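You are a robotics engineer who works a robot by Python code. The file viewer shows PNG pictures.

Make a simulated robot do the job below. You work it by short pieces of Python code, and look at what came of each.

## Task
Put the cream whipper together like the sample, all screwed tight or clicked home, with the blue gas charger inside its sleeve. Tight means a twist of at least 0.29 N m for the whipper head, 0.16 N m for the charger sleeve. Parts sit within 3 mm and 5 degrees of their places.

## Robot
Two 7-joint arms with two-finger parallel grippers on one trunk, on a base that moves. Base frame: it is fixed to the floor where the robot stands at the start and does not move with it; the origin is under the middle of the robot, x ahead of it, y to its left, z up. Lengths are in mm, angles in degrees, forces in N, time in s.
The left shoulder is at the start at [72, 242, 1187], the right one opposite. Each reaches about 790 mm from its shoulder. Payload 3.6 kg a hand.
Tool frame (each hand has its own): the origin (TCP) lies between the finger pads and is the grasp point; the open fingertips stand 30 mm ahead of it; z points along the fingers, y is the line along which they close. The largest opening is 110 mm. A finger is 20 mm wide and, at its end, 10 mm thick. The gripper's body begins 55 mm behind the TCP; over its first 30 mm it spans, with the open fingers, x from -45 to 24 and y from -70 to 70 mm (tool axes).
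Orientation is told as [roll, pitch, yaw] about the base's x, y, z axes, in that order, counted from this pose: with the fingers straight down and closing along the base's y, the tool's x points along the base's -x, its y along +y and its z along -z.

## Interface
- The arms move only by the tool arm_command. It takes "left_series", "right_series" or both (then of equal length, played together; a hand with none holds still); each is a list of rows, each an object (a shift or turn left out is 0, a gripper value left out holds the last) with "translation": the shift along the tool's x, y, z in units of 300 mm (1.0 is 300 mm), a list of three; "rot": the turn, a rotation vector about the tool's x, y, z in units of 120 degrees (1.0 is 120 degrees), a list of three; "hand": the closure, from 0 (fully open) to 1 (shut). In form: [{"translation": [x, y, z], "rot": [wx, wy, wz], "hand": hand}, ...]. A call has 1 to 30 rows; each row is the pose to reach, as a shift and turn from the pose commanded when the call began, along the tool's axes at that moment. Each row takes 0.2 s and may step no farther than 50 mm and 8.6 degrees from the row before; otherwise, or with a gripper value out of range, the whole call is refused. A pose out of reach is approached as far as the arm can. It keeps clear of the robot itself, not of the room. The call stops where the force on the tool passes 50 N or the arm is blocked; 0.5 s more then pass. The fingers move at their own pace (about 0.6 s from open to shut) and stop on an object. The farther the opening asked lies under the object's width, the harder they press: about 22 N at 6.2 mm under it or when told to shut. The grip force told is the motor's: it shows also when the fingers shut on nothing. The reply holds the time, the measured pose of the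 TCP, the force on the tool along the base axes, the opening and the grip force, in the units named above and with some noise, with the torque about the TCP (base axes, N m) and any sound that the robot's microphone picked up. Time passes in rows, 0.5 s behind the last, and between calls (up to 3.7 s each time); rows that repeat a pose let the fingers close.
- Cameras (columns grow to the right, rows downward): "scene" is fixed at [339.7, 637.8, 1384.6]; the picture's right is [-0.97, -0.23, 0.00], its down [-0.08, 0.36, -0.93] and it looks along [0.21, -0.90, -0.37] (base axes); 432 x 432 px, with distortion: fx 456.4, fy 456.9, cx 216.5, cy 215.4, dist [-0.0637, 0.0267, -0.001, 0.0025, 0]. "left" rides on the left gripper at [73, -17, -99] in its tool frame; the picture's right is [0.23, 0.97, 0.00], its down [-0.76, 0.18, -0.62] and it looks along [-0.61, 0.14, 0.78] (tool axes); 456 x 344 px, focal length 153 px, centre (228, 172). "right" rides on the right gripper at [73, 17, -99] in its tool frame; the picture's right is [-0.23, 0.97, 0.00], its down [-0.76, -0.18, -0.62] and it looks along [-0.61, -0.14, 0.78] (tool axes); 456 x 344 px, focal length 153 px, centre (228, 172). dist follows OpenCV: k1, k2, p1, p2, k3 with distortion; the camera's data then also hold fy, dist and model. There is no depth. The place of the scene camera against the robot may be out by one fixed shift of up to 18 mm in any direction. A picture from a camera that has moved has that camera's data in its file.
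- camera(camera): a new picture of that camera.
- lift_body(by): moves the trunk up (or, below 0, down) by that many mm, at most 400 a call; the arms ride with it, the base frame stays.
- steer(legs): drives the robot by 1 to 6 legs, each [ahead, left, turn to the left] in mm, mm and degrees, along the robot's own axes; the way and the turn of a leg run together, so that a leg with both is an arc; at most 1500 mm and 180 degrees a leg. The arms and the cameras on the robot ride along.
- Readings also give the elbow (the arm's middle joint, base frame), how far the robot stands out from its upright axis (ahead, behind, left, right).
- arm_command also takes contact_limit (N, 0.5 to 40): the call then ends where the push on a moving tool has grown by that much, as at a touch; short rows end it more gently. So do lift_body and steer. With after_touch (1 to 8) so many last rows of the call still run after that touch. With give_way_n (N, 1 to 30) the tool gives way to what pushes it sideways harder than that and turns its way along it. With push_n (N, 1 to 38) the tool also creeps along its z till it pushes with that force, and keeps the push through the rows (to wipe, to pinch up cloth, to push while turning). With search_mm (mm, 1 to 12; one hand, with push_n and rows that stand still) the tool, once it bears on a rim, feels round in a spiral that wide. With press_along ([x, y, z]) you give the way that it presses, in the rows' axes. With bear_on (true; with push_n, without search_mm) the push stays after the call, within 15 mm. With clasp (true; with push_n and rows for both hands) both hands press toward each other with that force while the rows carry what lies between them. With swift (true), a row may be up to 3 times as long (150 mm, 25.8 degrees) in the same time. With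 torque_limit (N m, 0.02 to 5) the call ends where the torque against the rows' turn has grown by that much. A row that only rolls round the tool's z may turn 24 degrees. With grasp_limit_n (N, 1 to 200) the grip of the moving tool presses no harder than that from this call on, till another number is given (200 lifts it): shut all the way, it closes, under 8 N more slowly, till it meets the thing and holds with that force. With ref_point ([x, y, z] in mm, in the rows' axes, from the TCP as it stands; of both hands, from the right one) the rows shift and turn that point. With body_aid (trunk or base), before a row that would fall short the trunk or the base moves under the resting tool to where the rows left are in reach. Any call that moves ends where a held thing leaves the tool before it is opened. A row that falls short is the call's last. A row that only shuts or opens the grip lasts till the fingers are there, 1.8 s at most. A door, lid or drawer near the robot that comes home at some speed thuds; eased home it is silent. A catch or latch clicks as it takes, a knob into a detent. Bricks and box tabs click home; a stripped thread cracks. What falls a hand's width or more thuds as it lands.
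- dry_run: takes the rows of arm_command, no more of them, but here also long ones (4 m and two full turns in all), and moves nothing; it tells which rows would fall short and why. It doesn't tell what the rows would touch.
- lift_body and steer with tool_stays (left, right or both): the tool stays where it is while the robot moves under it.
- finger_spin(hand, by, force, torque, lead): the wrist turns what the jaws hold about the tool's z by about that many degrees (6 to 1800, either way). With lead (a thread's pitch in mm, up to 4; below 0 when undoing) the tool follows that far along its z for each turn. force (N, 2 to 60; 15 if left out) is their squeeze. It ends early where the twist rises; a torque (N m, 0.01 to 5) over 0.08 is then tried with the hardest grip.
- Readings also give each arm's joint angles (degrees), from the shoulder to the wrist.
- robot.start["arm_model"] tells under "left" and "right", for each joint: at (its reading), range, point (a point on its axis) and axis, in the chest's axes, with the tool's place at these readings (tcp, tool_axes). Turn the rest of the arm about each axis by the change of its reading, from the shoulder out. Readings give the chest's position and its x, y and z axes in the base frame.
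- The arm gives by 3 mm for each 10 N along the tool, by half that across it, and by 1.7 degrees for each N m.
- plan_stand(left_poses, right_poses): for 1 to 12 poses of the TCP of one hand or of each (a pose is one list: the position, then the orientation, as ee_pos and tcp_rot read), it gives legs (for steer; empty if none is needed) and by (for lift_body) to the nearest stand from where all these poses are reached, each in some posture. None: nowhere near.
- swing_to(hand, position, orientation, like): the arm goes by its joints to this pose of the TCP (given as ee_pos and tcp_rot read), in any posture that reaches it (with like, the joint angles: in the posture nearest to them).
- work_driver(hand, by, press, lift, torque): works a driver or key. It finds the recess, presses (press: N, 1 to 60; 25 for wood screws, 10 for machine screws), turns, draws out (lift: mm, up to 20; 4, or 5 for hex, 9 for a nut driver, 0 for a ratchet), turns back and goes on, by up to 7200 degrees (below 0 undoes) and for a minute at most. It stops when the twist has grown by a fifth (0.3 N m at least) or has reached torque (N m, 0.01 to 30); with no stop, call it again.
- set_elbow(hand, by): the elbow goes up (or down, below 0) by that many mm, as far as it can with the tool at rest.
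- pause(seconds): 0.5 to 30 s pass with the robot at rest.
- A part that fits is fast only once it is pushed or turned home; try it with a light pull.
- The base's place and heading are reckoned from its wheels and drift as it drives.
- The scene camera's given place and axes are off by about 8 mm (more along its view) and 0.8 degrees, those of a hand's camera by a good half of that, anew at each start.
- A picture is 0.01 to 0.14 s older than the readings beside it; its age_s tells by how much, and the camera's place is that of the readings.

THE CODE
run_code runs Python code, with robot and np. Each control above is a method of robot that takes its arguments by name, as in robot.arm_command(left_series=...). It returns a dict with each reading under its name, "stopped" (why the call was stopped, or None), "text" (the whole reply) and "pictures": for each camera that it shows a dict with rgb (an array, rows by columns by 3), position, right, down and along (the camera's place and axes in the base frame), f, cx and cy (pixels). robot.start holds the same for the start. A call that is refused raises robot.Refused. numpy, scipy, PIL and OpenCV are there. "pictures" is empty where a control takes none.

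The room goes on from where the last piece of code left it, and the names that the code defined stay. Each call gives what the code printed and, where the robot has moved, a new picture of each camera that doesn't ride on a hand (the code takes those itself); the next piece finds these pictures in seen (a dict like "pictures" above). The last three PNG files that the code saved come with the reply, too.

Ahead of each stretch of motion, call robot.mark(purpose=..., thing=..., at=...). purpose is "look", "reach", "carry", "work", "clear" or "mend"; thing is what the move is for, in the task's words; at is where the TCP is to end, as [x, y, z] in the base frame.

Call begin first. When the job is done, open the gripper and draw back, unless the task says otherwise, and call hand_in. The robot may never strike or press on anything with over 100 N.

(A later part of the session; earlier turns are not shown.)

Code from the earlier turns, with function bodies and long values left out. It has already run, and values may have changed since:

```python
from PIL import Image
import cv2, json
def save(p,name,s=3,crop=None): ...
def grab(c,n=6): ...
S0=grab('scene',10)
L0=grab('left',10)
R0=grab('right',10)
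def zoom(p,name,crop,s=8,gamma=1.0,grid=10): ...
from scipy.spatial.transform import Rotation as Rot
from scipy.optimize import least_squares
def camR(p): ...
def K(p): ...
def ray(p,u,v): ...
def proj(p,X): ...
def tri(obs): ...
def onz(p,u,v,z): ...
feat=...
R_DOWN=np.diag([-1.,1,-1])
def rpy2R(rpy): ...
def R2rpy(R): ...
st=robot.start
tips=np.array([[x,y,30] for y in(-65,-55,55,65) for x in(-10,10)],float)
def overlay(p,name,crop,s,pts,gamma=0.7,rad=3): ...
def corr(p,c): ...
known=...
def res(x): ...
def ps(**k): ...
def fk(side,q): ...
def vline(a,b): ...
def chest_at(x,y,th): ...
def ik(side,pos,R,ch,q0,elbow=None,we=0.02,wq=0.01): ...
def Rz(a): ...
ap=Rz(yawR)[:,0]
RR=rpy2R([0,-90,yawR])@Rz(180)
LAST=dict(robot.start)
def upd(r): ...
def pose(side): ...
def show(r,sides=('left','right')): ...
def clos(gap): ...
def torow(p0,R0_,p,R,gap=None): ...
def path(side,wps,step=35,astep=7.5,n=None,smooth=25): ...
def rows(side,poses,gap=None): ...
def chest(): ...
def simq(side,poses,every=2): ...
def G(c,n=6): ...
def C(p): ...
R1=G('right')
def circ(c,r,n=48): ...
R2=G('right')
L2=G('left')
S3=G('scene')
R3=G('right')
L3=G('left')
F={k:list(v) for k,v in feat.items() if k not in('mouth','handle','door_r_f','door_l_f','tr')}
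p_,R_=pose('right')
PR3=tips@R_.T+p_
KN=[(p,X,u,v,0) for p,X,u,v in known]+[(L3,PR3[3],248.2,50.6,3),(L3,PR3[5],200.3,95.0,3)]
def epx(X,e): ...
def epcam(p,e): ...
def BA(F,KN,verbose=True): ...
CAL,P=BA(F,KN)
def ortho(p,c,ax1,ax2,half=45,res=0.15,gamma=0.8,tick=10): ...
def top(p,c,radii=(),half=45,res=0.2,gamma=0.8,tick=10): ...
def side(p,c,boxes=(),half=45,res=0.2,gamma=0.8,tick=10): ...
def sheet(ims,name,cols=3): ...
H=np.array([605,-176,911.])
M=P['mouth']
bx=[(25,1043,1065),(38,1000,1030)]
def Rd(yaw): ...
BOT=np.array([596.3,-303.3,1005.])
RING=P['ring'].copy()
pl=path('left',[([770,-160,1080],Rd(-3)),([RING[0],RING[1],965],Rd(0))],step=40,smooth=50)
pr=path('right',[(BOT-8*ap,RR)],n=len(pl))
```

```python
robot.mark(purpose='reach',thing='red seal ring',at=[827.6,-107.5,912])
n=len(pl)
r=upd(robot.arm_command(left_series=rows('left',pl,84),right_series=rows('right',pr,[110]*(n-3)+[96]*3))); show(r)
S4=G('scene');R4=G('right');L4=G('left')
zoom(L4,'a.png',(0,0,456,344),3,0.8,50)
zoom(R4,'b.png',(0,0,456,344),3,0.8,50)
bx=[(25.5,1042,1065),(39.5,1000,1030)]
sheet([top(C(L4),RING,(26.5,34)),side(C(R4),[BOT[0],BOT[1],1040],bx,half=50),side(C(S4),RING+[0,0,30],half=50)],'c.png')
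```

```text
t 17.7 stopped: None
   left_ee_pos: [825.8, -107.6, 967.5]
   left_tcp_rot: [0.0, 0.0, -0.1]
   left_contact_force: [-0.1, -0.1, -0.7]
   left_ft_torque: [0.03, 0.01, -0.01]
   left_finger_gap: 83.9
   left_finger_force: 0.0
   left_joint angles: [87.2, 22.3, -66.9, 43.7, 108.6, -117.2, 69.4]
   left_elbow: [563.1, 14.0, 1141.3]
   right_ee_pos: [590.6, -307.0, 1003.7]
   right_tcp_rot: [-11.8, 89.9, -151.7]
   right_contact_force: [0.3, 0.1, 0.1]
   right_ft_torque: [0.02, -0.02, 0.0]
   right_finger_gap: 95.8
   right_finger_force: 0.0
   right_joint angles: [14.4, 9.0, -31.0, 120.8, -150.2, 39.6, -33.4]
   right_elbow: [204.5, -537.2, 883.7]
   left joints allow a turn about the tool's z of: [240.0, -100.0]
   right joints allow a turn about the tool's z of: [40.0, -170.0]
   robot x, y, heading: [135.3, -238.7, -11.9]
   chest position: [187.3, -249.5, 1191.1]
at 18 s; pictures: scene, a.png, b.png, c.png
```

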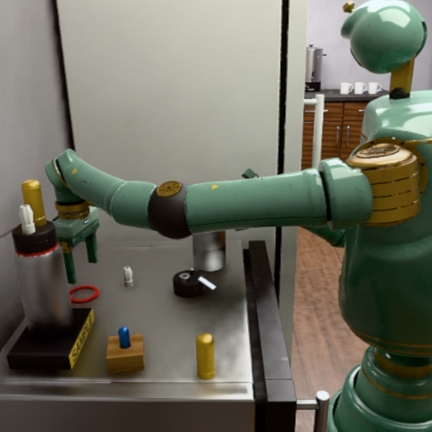

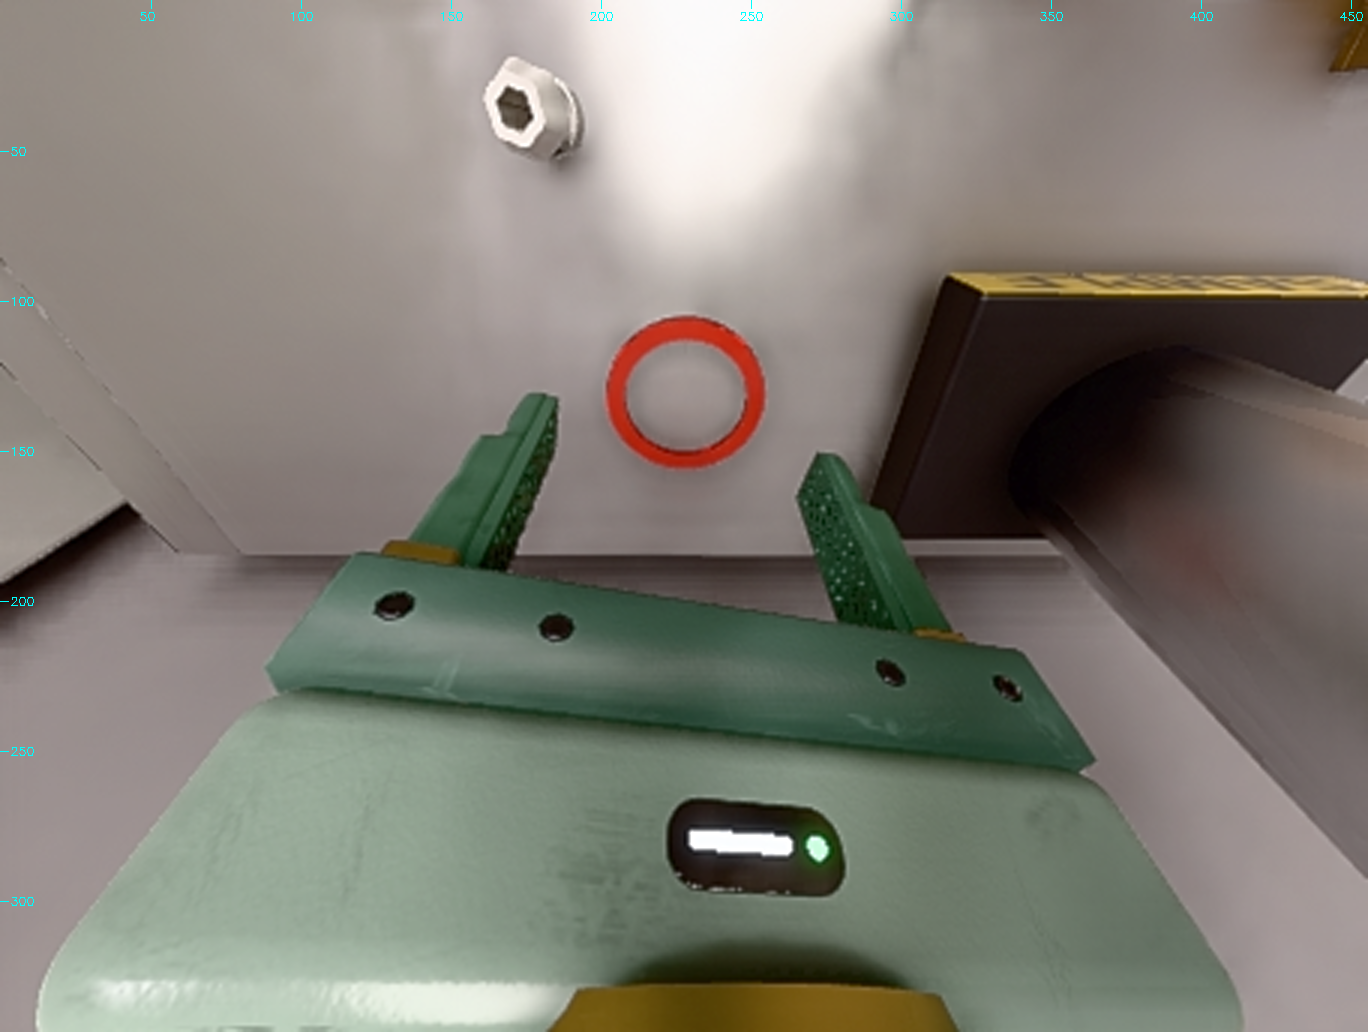

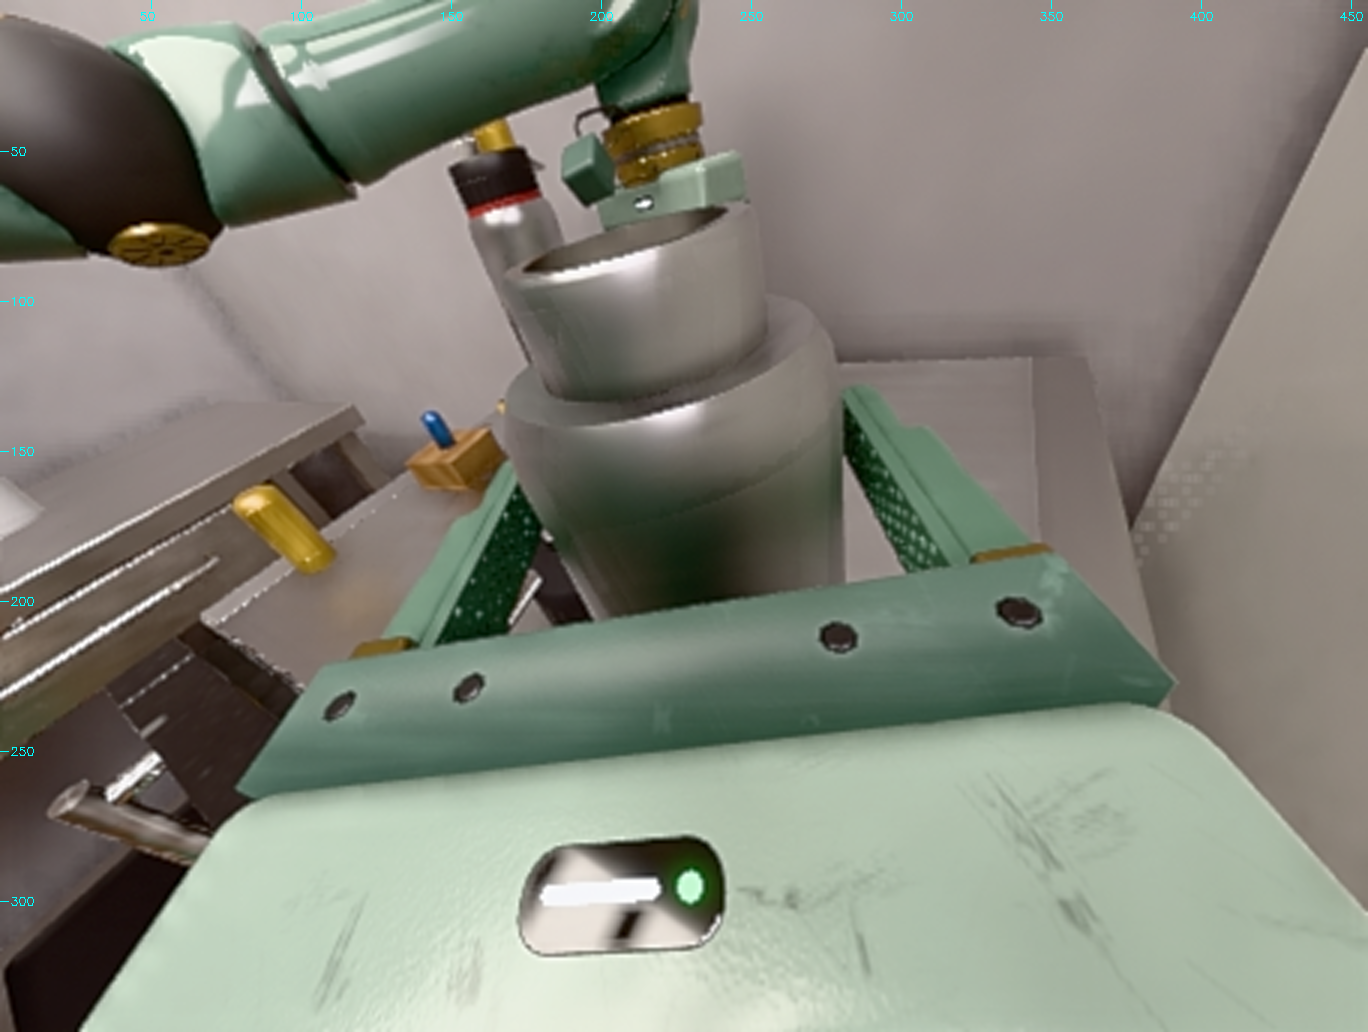

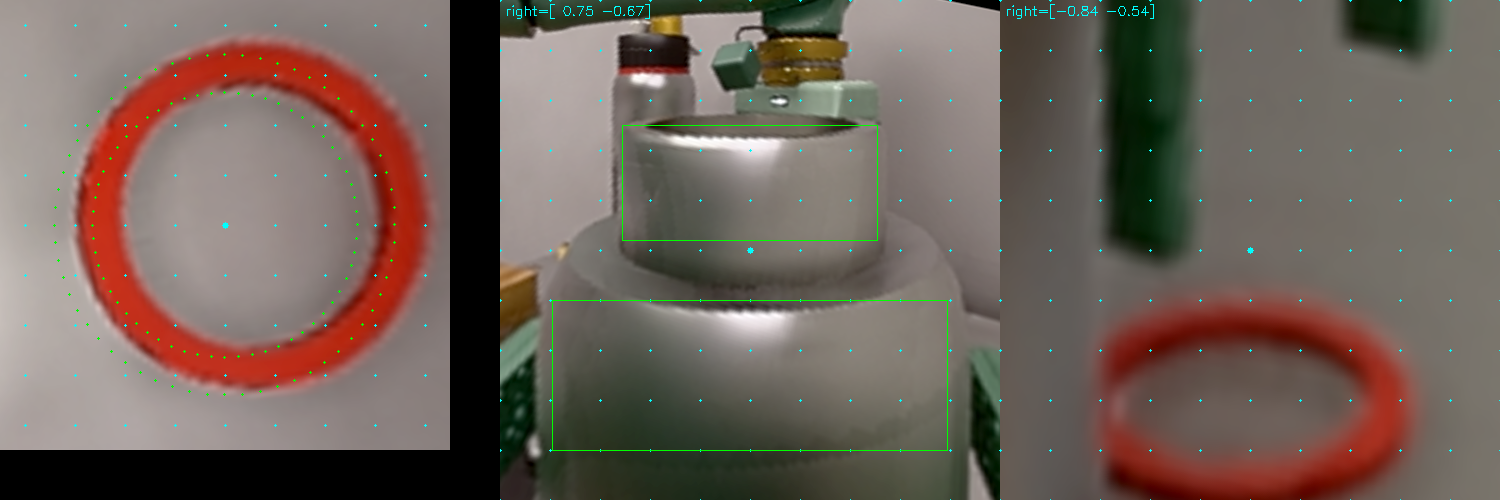

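```python
print(L4['position'], (L4['position']-L4['tcp'][0])@L4['tcp'][1], (L3['position']-L3['tcp'][0])@L3['tcp'][1],(L0['position']-st['left_ee_pos'])@rpy2R(st['left_tcp_rot']))
def tipsW(p):
    g=p['gap']/2; t=np.array([[x,y,30] for y in(-g-10,-g,g,g+10) for x in(-10,10)],float); return t@p['tcp'][1].T+p['tcp'][0]
overlay(C(L4),'a.png',(150,10,300,180),7,np.r_[tipsW(L4),[P['nozzle_top'],RING]],0.8,2)
overlay(C(S4),'b.png',(50,235,145,310),13,np.r_[tipsW(L4),[P['nozzle_top'],RING]],0.7,2)
overlay(C(R4),'c.png',(60,55,300,215),6,np.r_[tipsW(R4),[P[k] for k in ('mouth','charger_top','sleeve_top','blk1','blk2','blk4')]],0.8,2)
```

```text
[ 751.6 -125.1 1066.9] [ 74.17 -17.63 -99.4 ] [ 73.42 -16.27 -99.4 ] [ 74.21 -17.69 -98.6 ]
at 18 s; pictures: a.png, b.png, c.png
```

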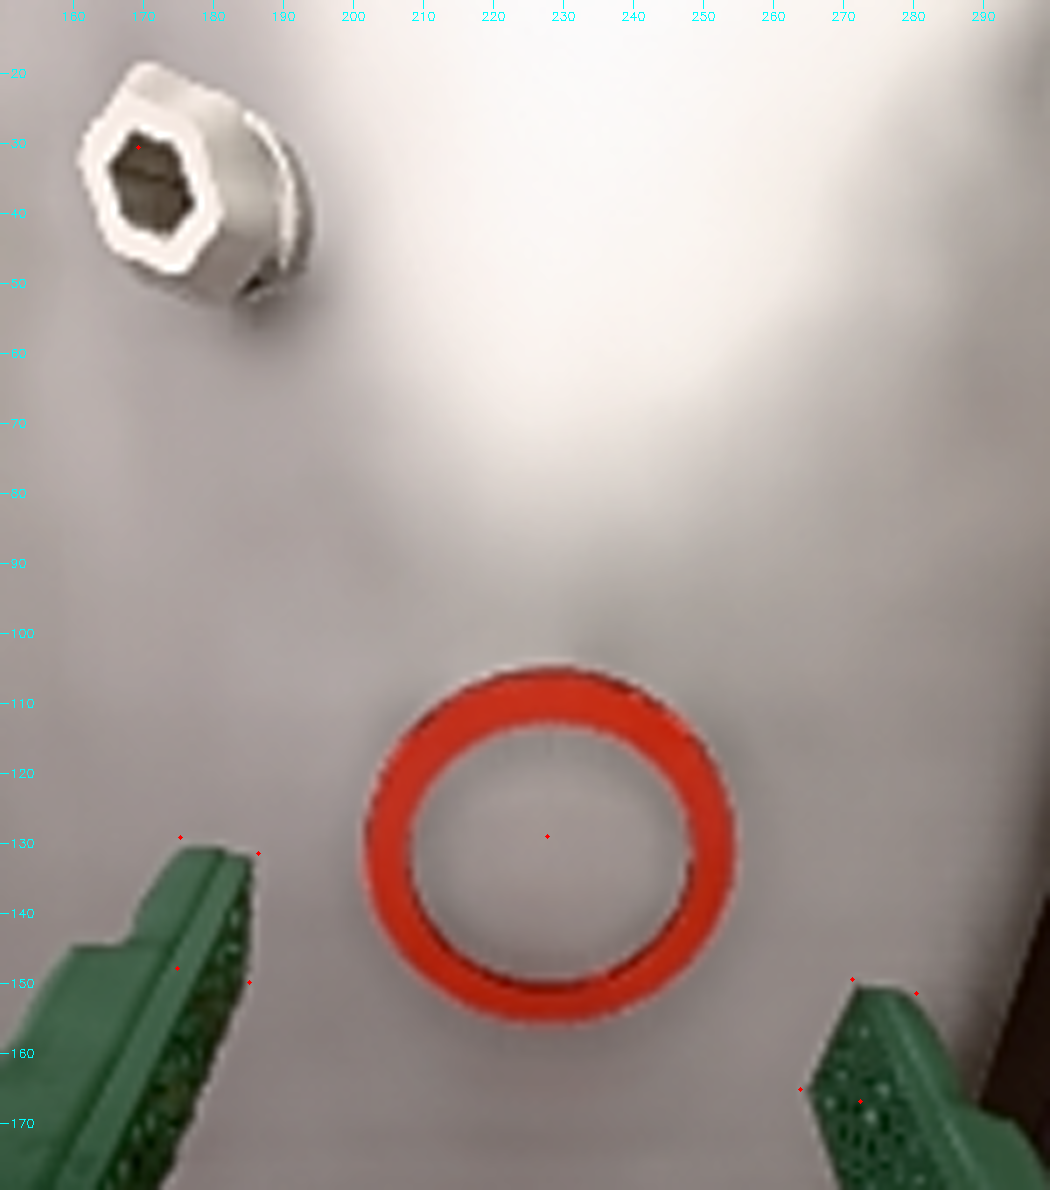

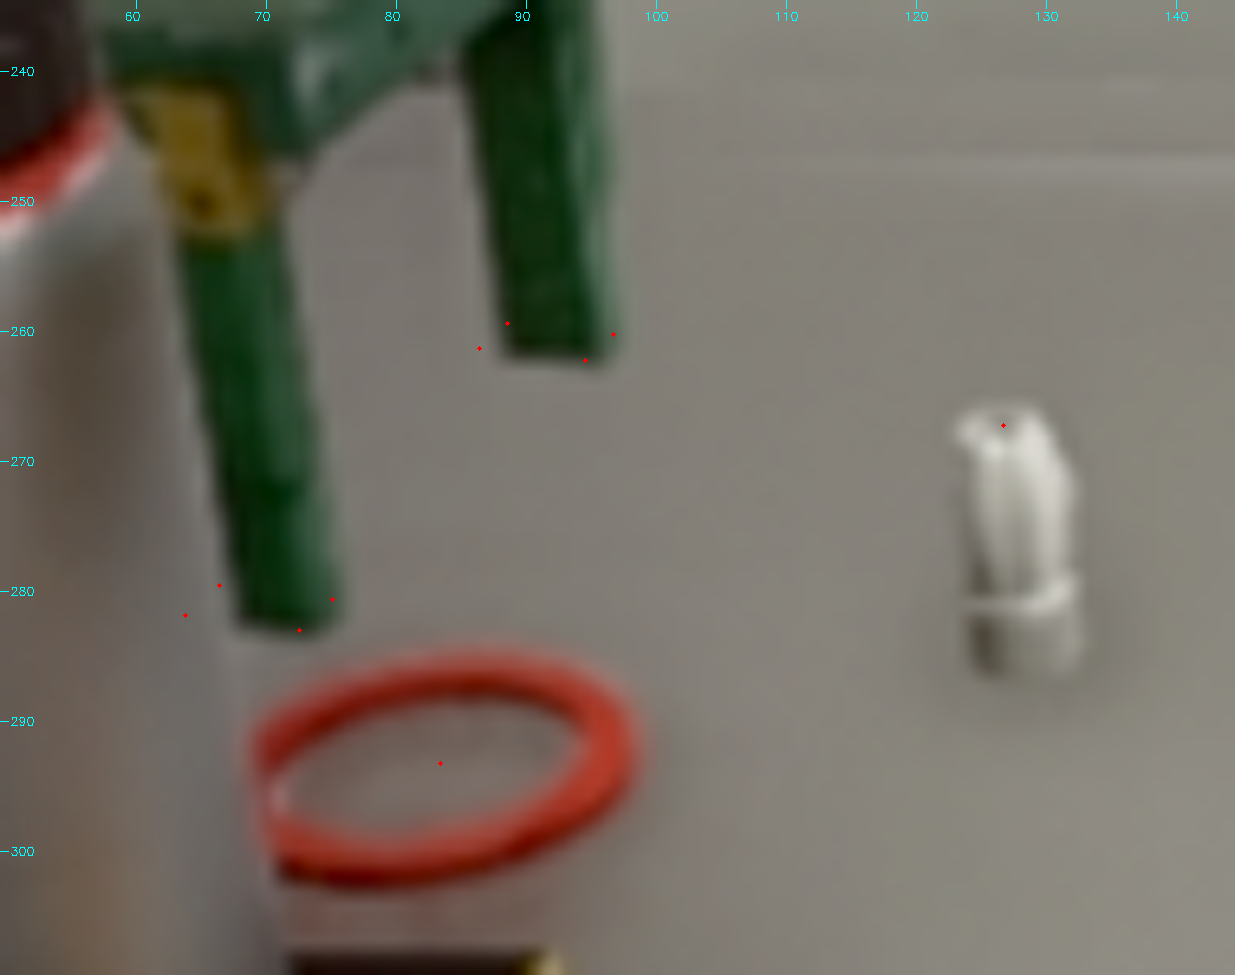

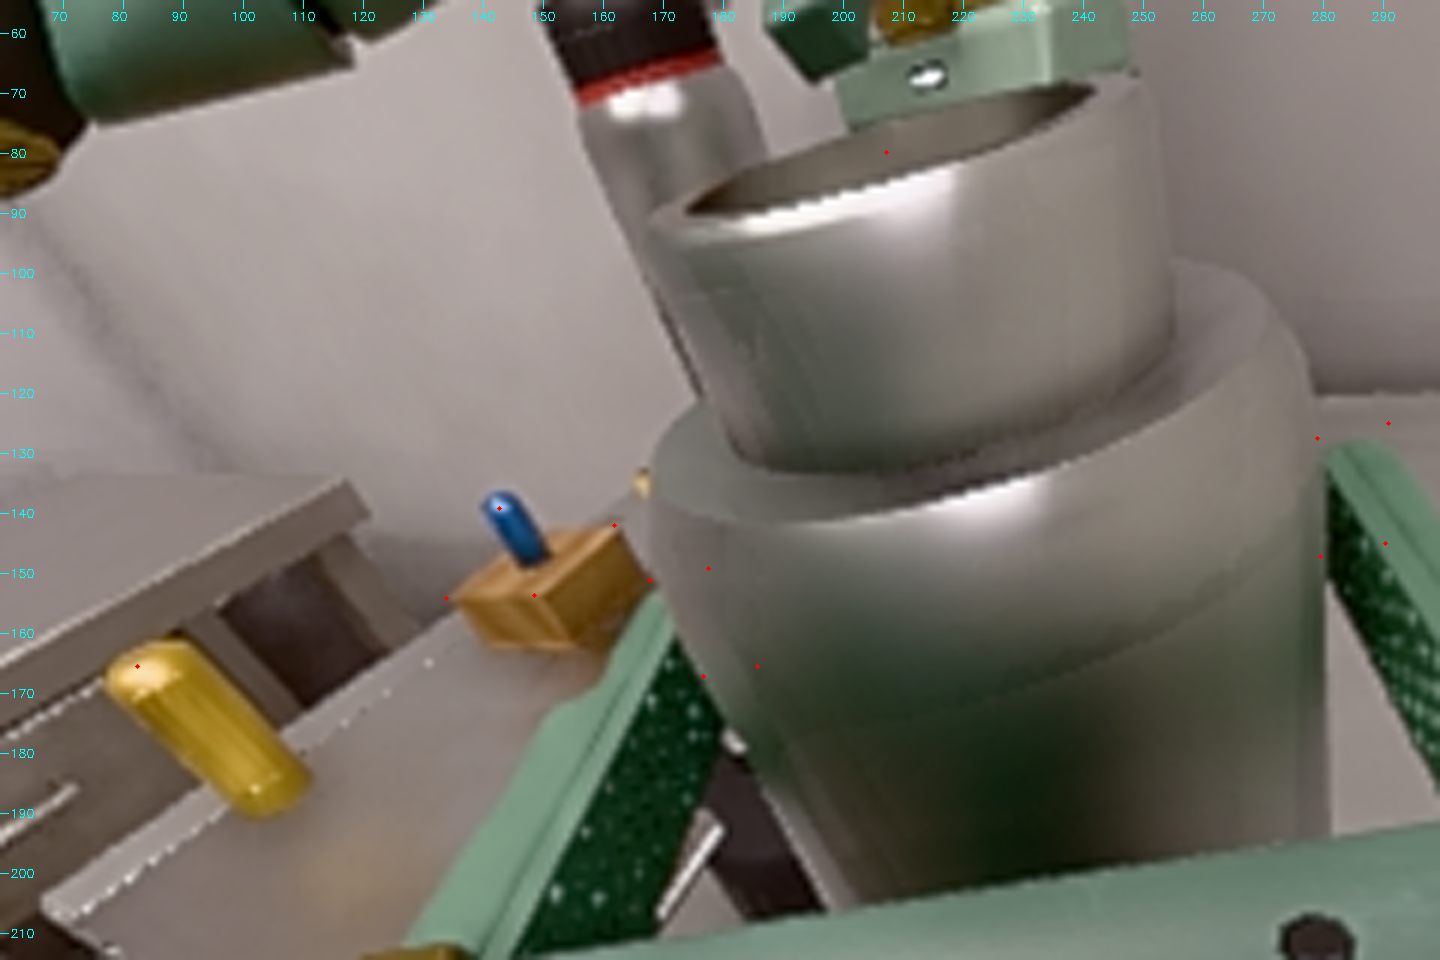

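```python
uv=proj(C(L4),[833.1,-105.2,882])[0]; print(uv)
F['ring']+=[(L4,*uv)]; F['nozzle_top']+=[(L4,170.8,35.7)]
F['charger_top']+=[(R4,143.3,139.3)];F['blk1']+=[(R4,149,153.5)];F['blk2']+=[(R4,134.6,154.3)];F['blk4']+=[(R4,162.3,142)];F['mouth']+=[(R4,208.3,79.6)]
print('prev',proj(C(S0),tipsW(L4)[:4].mean(0)),proj(C(S0),tipsW(L4)[4:].mean(0)))
T4=tipsW(L4)
KN+=[(S0,T4[:4].mean(0),92.8,261.3,3),(S0,T4[4:].mean(0),71.7,281.7,3),(L4,T4[3],185.5,132,3),(L4,T4[4],265,165,3),(L4,T4[5],271.8,150.6,3)]
CAL2,P2=BA(F,KN)
```

```text
[228.45 133.22]
prev [[ 91.52 260.8 ]] [[ 69.45 281.23]]
[[ -5.82   1.09 -21.96   0.54  -0.55   0.85]
 [ -1.23   0.01  -4.72  -0.41   0.36   0.17]
 [ -1.22   0.7    1.38   0.23   0.32   0.13]] [ 0.85  0.84  0.05  0.13  1.3   0.42  0.05 -0.06]
socket [ 614.61 -158.53  922.57] [0.2 0.2] [0.1 0.1] [0.1 0.3] [-0.  -0.2] [ 0.  -0.2] [ 0.3 -0.3]
pin [ 609.48 -192.85  922.35] [-0.2 -0.2] [-0.1  0.2] [ 0. -0.] [ 0.2 -0.1] [ 0.3 -0.3] [0.3 0.1]
lever_tip [ 551.65 -167.47  895.  ] [-0.3  0.3] [ 0.  -0.1] [-0.3 -0.2] [-0.1  0.1] [-0.5 -0.1] [-0.6 -0.7]
lever_root [ 586.11 -171.42  915.2 ] [-0.   0.1] [-0.1 -0.1] [ 0.1 -0.5] [-0.2 -0.1] [ 0.2 -0.1] [ 0.4 -1. ]
sleeve_top [505.68  78.37 949.72] [0.9 0.7] [-0.4  0.1] [-0.1  0.3] [-1.  -0.3] [-0.   0.4] [0.  0.4]
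charger_top [648.74  76.29 939.77] [0.2 0.1] [ 0. -0.] [0.4 0. ] [-0. -0.] [0.  0.3] [-0.3 -0.1]
ring [ 832.15 -105.45  882.43] [-0.7 -0. ] [-0.   0.2] [0.1 0.2] [-0.1 -0.6]
blk1 [631.49  39.27 911.13] [0. 0.] [-0.1  0.2] [0.  0.1] [-0.1  0.1]
blk2 [610.69  92.71 910.12] [-0.1 -0.1] [-0.   0.1] [-0.  -0.1] [0.1 0.8] [-0.2 -0.1]
blk3 [665.59 114.83 909.91] [0.1 0. ] [-0.   0.1]
blk4 [687.13  61.31 911.85] [ 0.1 -0.1] [0.4 0.2] [0.3 0.3] [-0.1 -0.1]
tl [ 547.92 -452.34  883.81] [-0.  -0.2] [0.2 0.5] [0.9 0.4] [-1.2 -0.4]
nozzle_top [ 751.12 -167.22  923.44] [0.1 0. ] [-0.1  0.2] [ 0.1 -0.2] [-0.  0.]
mouth [ 597.34 -303.3  1064.69] [ 0.2 -0.1] [ 0.4 -0. ] [ 0.6 -0. ] [-0.1  0. ]
samp_sl [ 802.79   46.45 1179.51] [0.1 0.3] [-0.7  0.1] [-0.3  0.7]
samp_noz [ 795.16   79.44 1153.95] [0.3 0.1] [0.5 0.3] [0.3 0.6]
[0.3 0.9] [0.4 0.4] [-0.1  0.3] [-0.3 -0.1] [-0.2  1.3] [-0.9  0.3] [-0.3  0.7] [-0.2 -0.2] [-0.  -0.1] [-0.4  0.1] [-0.1 -0.4] [-0.2 -0.1] [-1.3 -0.5] [-0.7 -0.3] [ 0.3 -0.4] [-0.3 -0.4] [ 1. -0.] [-1.1  0.2] [-0.5 -1. ]
at 18 s; pictures: none, as the robot has not moved
```

```python
CAL,P=CAL2,P2
RING=np.array([832.4,-105.4,882.4])
pl=path('left',[([RING[0],RING[1],918],Rd(0))],n=6)
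p_,R_=pose('right')
pr=path('right',[(p_+np.array([0.643,-0.766,0])*1.0,RR)],n=2); pr+= [pr[-1]]*4
r=upd(robot.arm_command(left_series=rows('left',pl,82),right_series=rows('right',pr,[90,85,81,77,72,0]))); show(r)
S5=G('scene');R5=G('right');L5=G('left')
bx=[(25.5,1042,1065),(39.5,1000,1030)]
sheet([top(C(L5),RING,(26.5,35)),side(C(R5),[597.3,-303.3,1040],bx,half=50),side(C(S5),RING+[0,0,10],half=50)],'c.png')
overlay(C(L5),'a.png',(170,110,290,185),9,tipsW(L5),0.8,2)
```

```text
t 19.5 stopped: None
   left_ee_pos: [833.0, -105.2, 914.8]
   left_tcp_rot: [0.0, 0.3, 0.3]
   left_contact_force: [0.8, 0.1, 0.0]
   left_ft_torque: [0.02, -0.01, 0.03]
   left_finger_gap: 80.9
   left_finger_force: 0.0
   left_joint angles: [83.9, 18.2, -66.7, 34.2, 101.6, -108.0, 60.2]
   left_elbow: [563.9, -8.7, 1123.6]
   right_ee_pos: [591.0, -307.8, 1003.7]
   right_tcp_rot: [119.2, 89.9, -20.7]
   right_contact_force: [1.0, -1.1, 0.2]
   right_ft_torque: [0.0, -0.02, -0.02]
   right_finger_gap: 77.8
   right_finger_force: 22.0
   right_joint angles: [14.3, 9.2, -31.0, 120.7, -149.7, 39.0, -33.6]
   right_elbow: [203.0, -536.1, 879.9]
   left joints allow a turn about the tool's z of: [230.0, -110.0]
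   right joints allow a turn about the tool's z of: [40.0, -170.0]
   robot x, y, heading: [135.3, -238.7, -11.9]
   chest position: [187.6, -249.8, 1191.0]
at 20 s; pictures: scene, c.png, a.png
```

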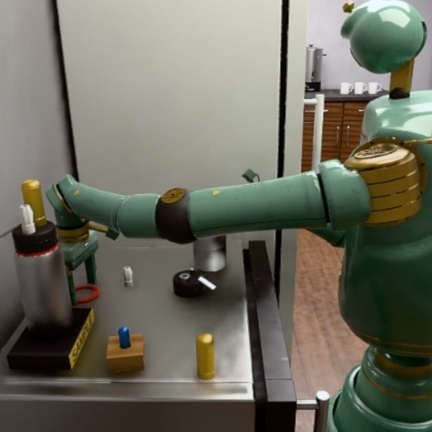

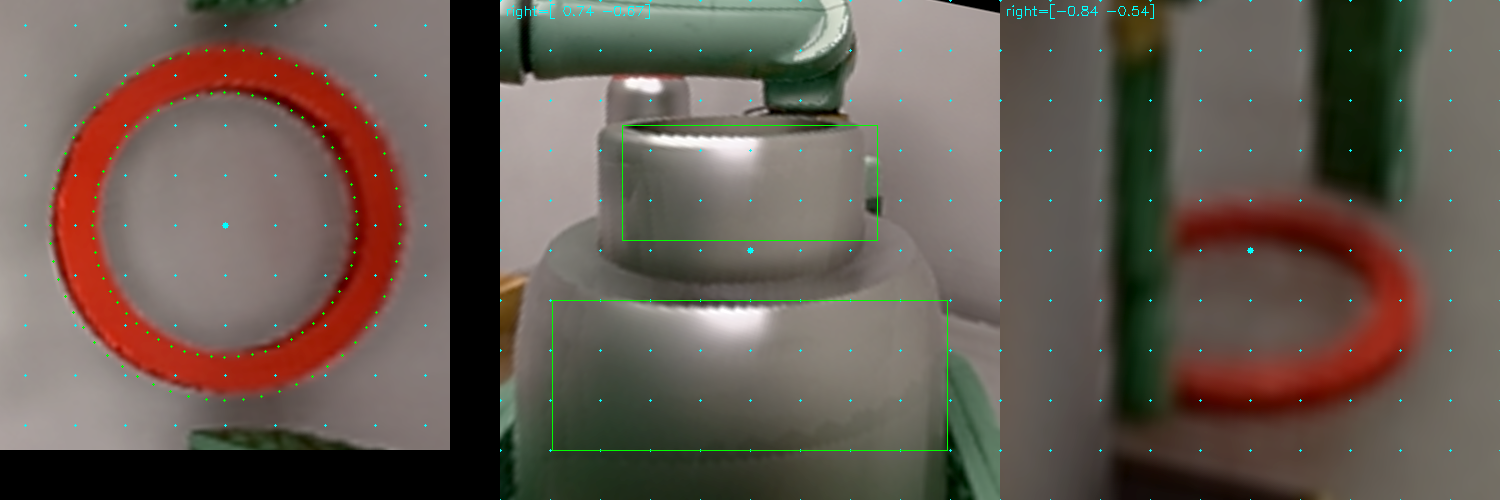

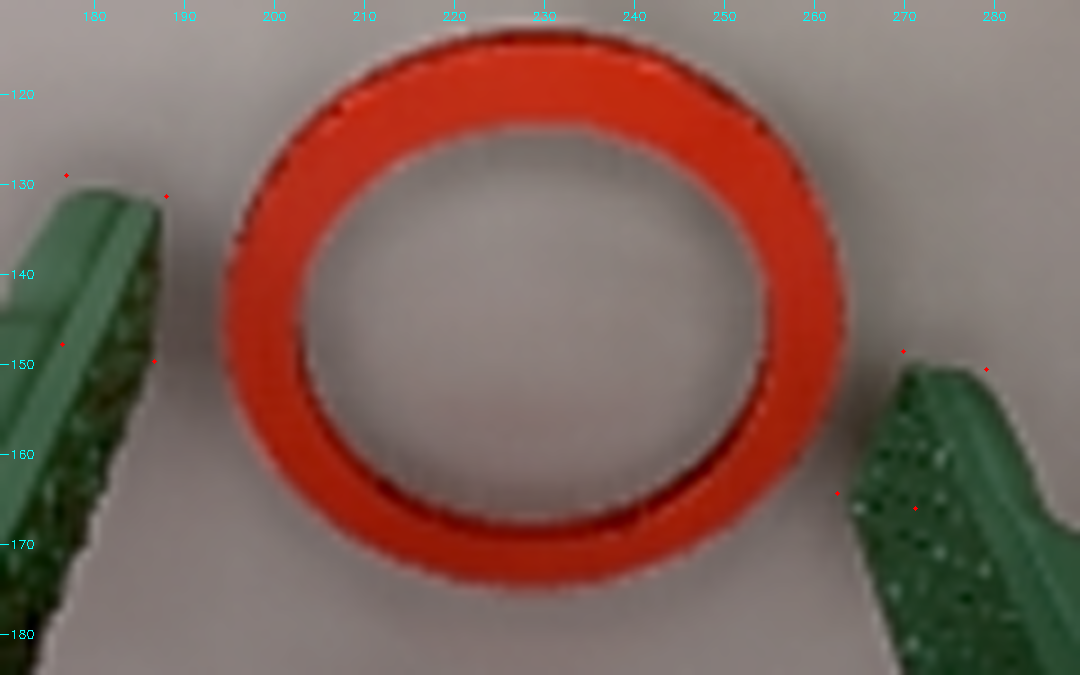

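```python
c=[597.3,-303.3,1010]; bx=[(26.3,1042,1065),(42.5,950,1020)]
sheet([side(C(R4),c,bx,half=65),side(C(R5),c,bx,half=65)],'a.png',2)
sheet([zoom(S3,'t.png',(185,225,235,280),12),zoom(S5,'t.png',(185,225,235,280),12)],'b.png',2)
sheet([overlay(C(R4),'t.png',(130,55,330,225),4,tipsW(R4),0.8,2),overlay(C(R5),'t.png',(130,55,330,225),4,tipsW(R5),0.8,2)],'c.png',2)
import os; os.remove('t.png')
for p in (R3,R4,R5): print(p['position'],(p['position']-p['tcp'][0])@p['tcp'][1])
```

```text
[ 474.7 -426.3 1076.9] [ 71.36  15.72 -99.05]
[ 525.6 -384.1 1076.9] [ 73.04  17.08 -99.51]
[ 525.2 -384.7 1075.7] [ 72.06  16.55 -99.8 ]
at 20 s; pictures: a.png, b.png, c.png
```

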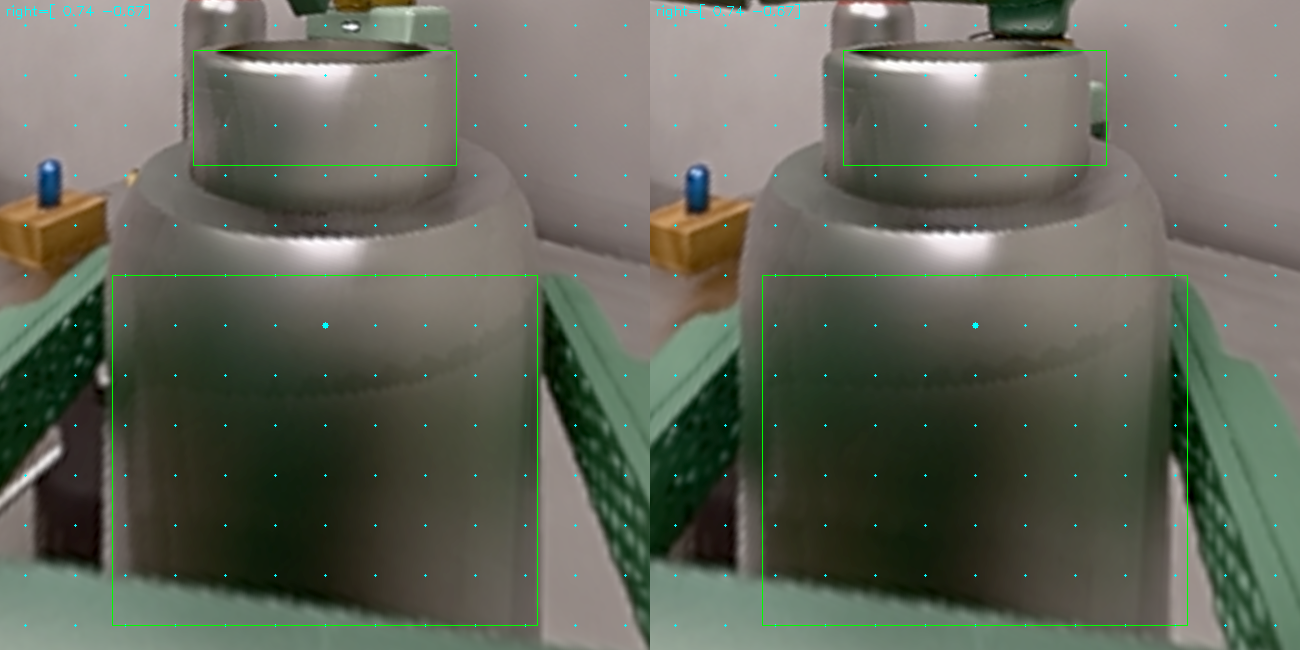

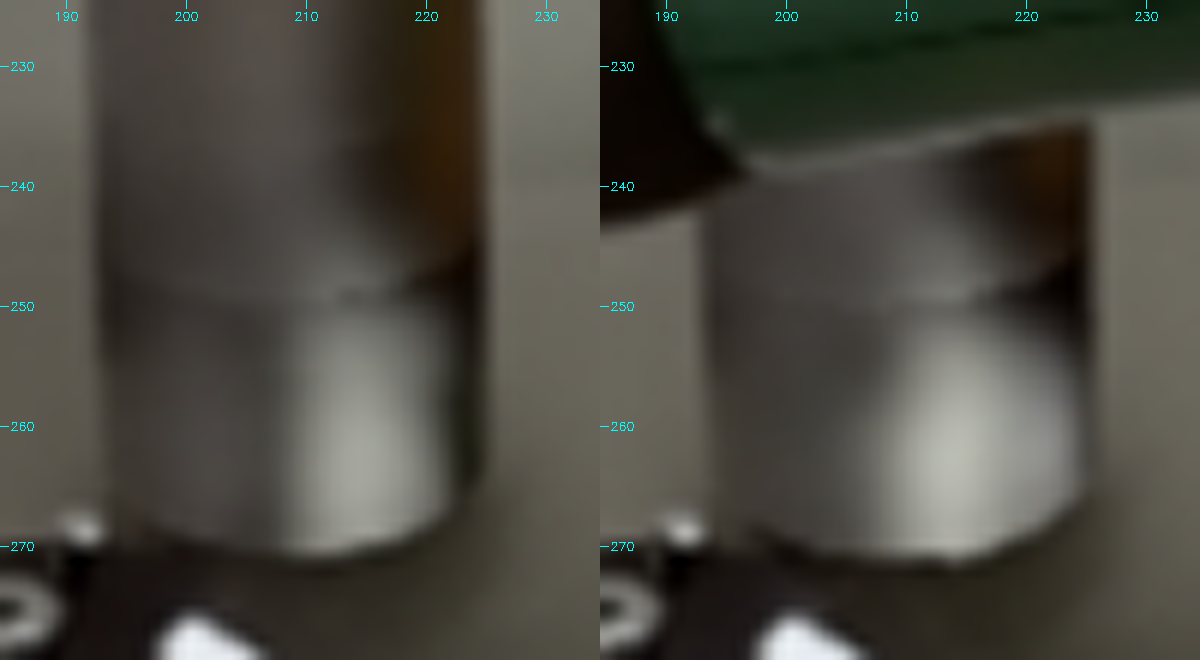

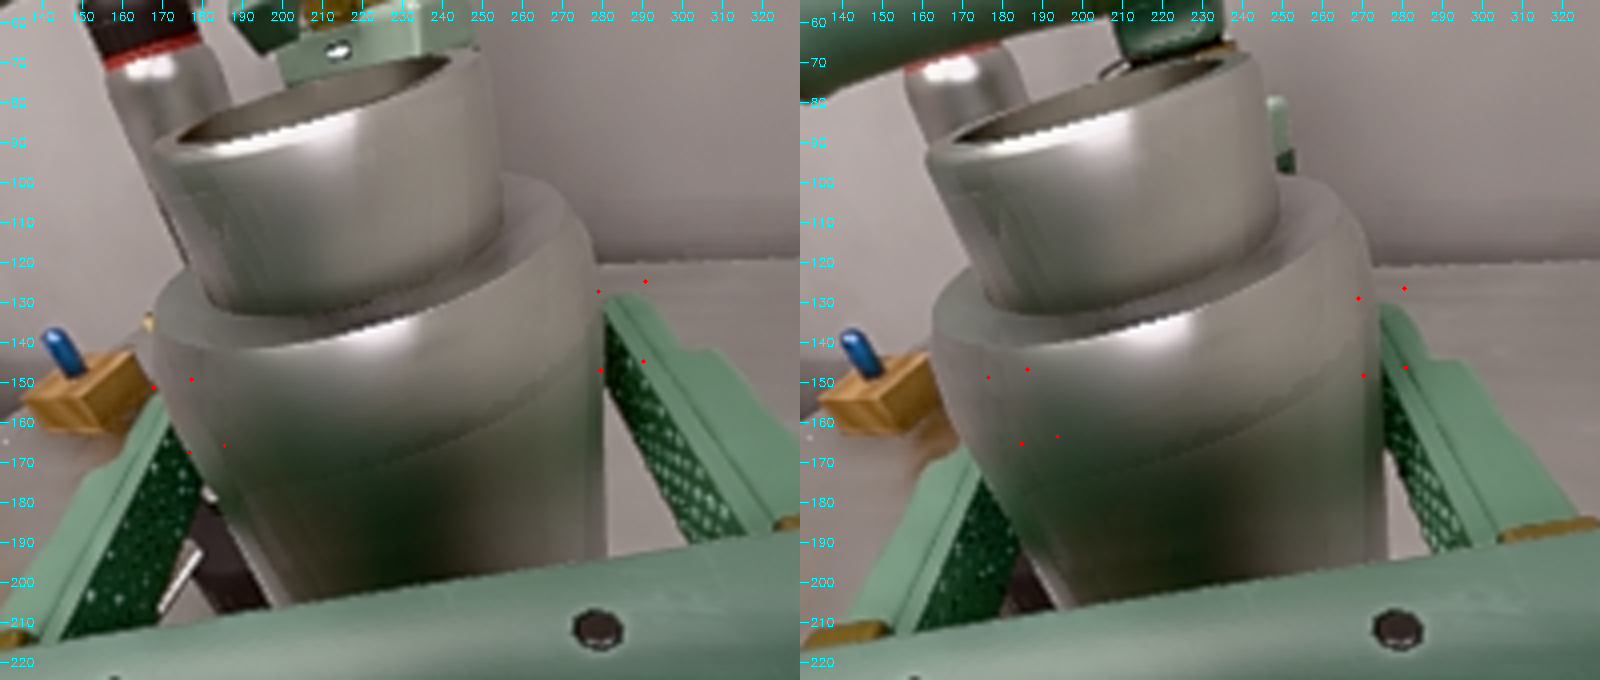

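```python
def zrow(dz,gap=None,rz=0,dx=0,dy=0):
    d={'translation':[dx/300,dy/300,dz/300],'rot':[0,0,rz/120]}
    if gap is not None: d['hand']=clos(gap)
    return d
rs=[zrow(z,78) for z in (1.5,2.7,3.5,4.2,4.9,5.6,6.3,7,7.7,8.4)]
r=upd(robot.arm_command(left_series=rs,contact_limit=2.5)); show(r,('left',))
```

```text
t 21.7 stopped: stopped in row 8 (left hand): the force on the tool changed by as much as was asked; the commanded pose now lies on the row's line, as far along as the tool got
   left_ee_pos: [833.7, -106.8, 910.5]
   left_tcp_rot: [0.0, 0.3, 0.3]
   left_contact_force: [-0.4, 0.3, 0.3]
   left_ft_torque: [-0.01, 0.0, 0.01]
   left_finger_gap: 78.0
   left_finger_force: 0.1
   left_joint angles: [83.6, 17.6, -66.7, 33.0, 101.0, -107.2, 59.2]
   left_elbow: [561.4, -9.5, 1124.1]
   left joints allow a turn about the tool's z of: [230.0, -110.0]
   robot x, y, heading: [135.3, -238.7, -11.9]
   chest position: [187.4, -249.7, 1191.0]
   stopped in row 8 (left hand): the force on the tool changed by as much as was asked; the commanded pose now lies on the row's line, as far along as the tool got
at 22 s; pictures: scene
```

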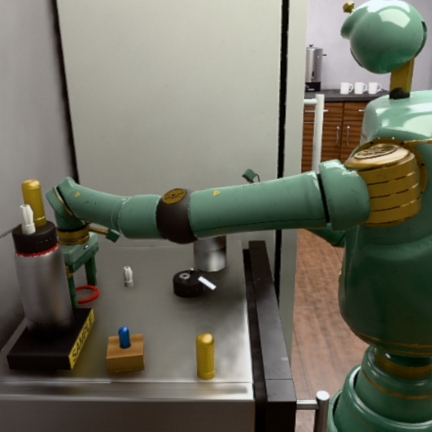

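```python
r=upd(robot.arm_command(left_series=[zrow(-0.3,72),zrow(-0.3,0)],grasp_limit_n=12)); show(r,('left',))
L6=G('left')
def toolcam(p):
    """camera of a hand picture, in a frame with the TCP at the origin and the tool at yaw 0, straight down"""
    m=MOUNT[p['name']]; q=dict(p); q['position']=R_DOWN@m[0]; q['right'],q['down'],q['along']=(R_DOWN@m[1]).T
    return corr(q,CAL[p['name']])
L0['tcp']=(np.array(st['left_ee_pos']),rpy2R(st['left_tcp_rot'])); R0['tcp']=(np.array(st['right_ee_pos']),rpy2R(st['right_tcp_rot']))
MOUNT={}
for nm,ps_ in (('left',(L0,L2,L3,L4,L5,L6)),('right',(R0,R1,R2,R3,R4,R5))):
    t=np.array([(p['position']-p['tcp'][0])@p['tcp'][1] for p in ps_]); Rm=Rot.from_matrix([p['tcp'][1].T@camR(p) for p in ps_])
    print(t.mean(0),t.std(0),np.degrees((Rm*Rm.mean().inv()).magnitude()))
    MOUNT[nm]=(np.array([73.2,-17 if nm=='left' else 17,-99.2]),Rm.mean().as_matrix())
sheet([top(toolcam(L6),[0,0,-25.3],(26.5,34),half=50,res=0.12,tick=5)],'a.png',1)
```

```text
t 23.1 stopped: None
   left_ee_pos: [833.2, -106.6, 910.9]
   left_tcp_rot: [0.2, 0.0, 0.4]
   left_contact_force: [1.1, 0.2, 0.2]
   left_ft_torque: [0.01, -0.02, -0.01]
   left_finger_gap: 68.0
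   left_finger_force: 10.6
   left_joint angles: [83.4, 18.2, -66.7, 34.3, 100.9, -107.3, 60.0]
   left_elbow: [560.2, -10.4, 1120.9]
   left joints allow a turn about the tool's z of: [230.0, -110.0]
   robot x, y, heading: [135.3, -238.7, -11.9]
   chest position: [187.5, -249.5, 1191.0]
[ 73.8  -16.94 -98.67] [0.34 0.68 1.02] [0.08 0.12 0.14 0.15 0.16 0.07]
[ 72.2   16.71 -98.92] [0.63 1.16 0.7 ] [0.18 0.25 0.12 0.11 0.22 0.07]
at 23 s; pictures: scene, a.png
```

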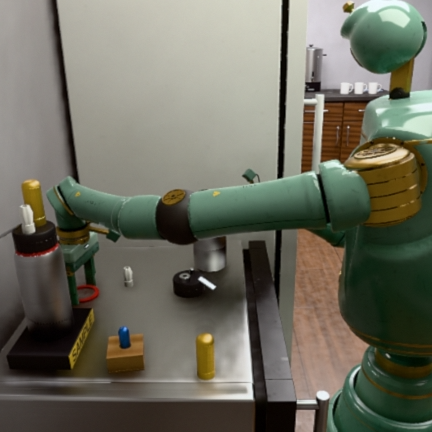

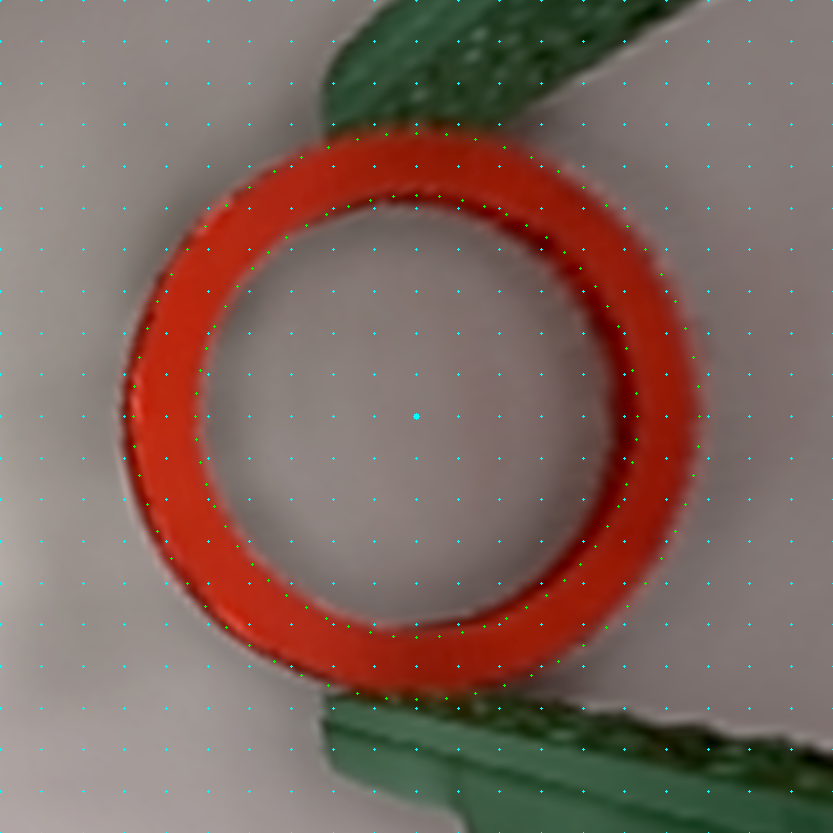

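```python
CMD={}
def pose(side):
    if side in CMD: return CMD[side][0].copy(),CMD[side][1].copy()
    return meas(side)
def meas(side): return np.array(LAST[side+'_ee_pos'],float), rpy2R(LAST[side+'_tcp_rot'])
def campose(p):
    m=MOUNT[p['name']]; R=camR(p)@m[1].T; return p['position']-R@m[0],R
def G(c,n=6):
    p=grab(c,n); p['name']=c
    if c!='scene':
        a=meas(c); b=campose(p); R=Rot.from_matrix([a[1],b[1]]).mean().as_matrix(); t=(a[0]+b[0])/2
        p['tcp']=(t,R); p['gap']=LAST[c+'_finger_gap']; m=MOUNT[c]
        p['position']=t+R@m[0]; p['right'],p['down'],p['along']=(R@m[1]).T
    return p
def go(side,poses,gap=None,**k):
    r=upd(robot.arm_command(**{side+'_series':rows(side,poses,gap)},**k))
    if r['stopped'] or 'push_n' in k or 'give_way_n' in k: CMD.pop(side,None)
    else: CMD[side]=(np.array(poses[-1][0],float),poses[-1][1])
    show(r,(side,)); return r
CMD['left']=(np.array([833.4,-106.2,910.7]),rpy2R([0.1,0.15,0.3]))
NECK=np.array([594.9,-300.6,1065.])
pl=path('left',[([825,-112,985],Rd(0)),([650,-255,1135],Rd(15)),([NECK[0],NECK[1],1112],Rd(20)),([NECK[0],NECK[1],1103],Rd(20))],step=36,smooth=30)
pl+=[pl[-1]]
simq('left',pl)
robot.mark(purpose='carry',thing='red seal ring',at=[NECK[0],NECK[1],1073])
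r=go('left',pl)
S7=G('scene');R7=G('right');L7=G('left'); print(L7['tcp'][0],R7['tcp'][0])
bx=[(26.3,1042,1065)]
sheet([side(C(R7),NECK,bx,half=50,res=0.14),top(C(L7),NECK,(21,25.5),half=50,res=0.14)],'a.png',2)
sheet([top(toolcam(L7),[0,0,-25.3],(26.5,34),half=50,res=0.2,tick=5),side(C(S7),NECK,bx,half=50)],'b.png',2)
```

```text
[ 831.3  -107.65  929.24] [  84.45   19.4   -66.46   37.43  103.04 -110.66   63.1 ] 0.0 [ 562.79   -0.93 1127.03]
[ 815.51 -119.81  989.93] [  88.52   23.6   -67.4    49.67  112.62 -121.37   77.11] 0.0 [ 564.48   20.99 1148.95]
[ 773.52 -154.07 1029.13] [  92.55   27.09  -72.45   65.46  123.76 -126.57   97.55] 0.0 [ 563.66   38.64 1167.99]
[ 729.62 -189.94 1066.76] [  98.8    27.45  -77.73   75.97  133.09 -128.05  114.04] 0.0 [ 564.     39.82 1197.02]
[ 685.72 -225.81 1104.39] [ 105.99   25.34  -82.05   82.57  141.06 -127.67  127.58] 0.0 [ 562.91   28.69 1231.71]
[ 640.41 -262.96 1128.31] [ 111.63   21.52  -84.9    87.28  145.99 -125.1   139.02] 0.0 [ 559.84    8.9  1260.19]
[ 598.51 -297.61 1111.49] [ 111.67   17.42  -86.54   92.52  143.71 -119.43  148.49] 0.0 [ 560.74  -13.55 1260.86]
[ 594.9 -300.6 1103. ] [ 110.72   17.12  -86.71   93.36  142.34 -118.47  149.12] 0.0 [ 561.89  -15.46 1255.94]
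t 26.3 stopped: None
   left_ee_pos: [592.9, -298.8, 1103.0]
   left_tcp_rot: [-0.1, 0.1, 19.6]
   left_contact_force: [0.7, -0.5, -0.9]
   left_ft_torque: [0.01, 0.0, 0.0]
   left_finger_gap: 68.0
   left_finger_force: 10.9
   left_joint angles: [109.7, 17.4, -85.2, 93.8, 142.6, -120.1, 150.1]
   left_elbow: [559.7, -12.0, 1251.6]
   left joints allow a turn about the tool's z of: [350.0, -60.0]
   robot x, y, heading: [135.3, -238.7, -11.9]
   chest position: [187.4, -249.6, 1191.4]
[ 592.99 -298.97 1103.17] [ 590.34 -307.53 1003.04]
at 26 s; pictures: scene, a.png, b.png
```

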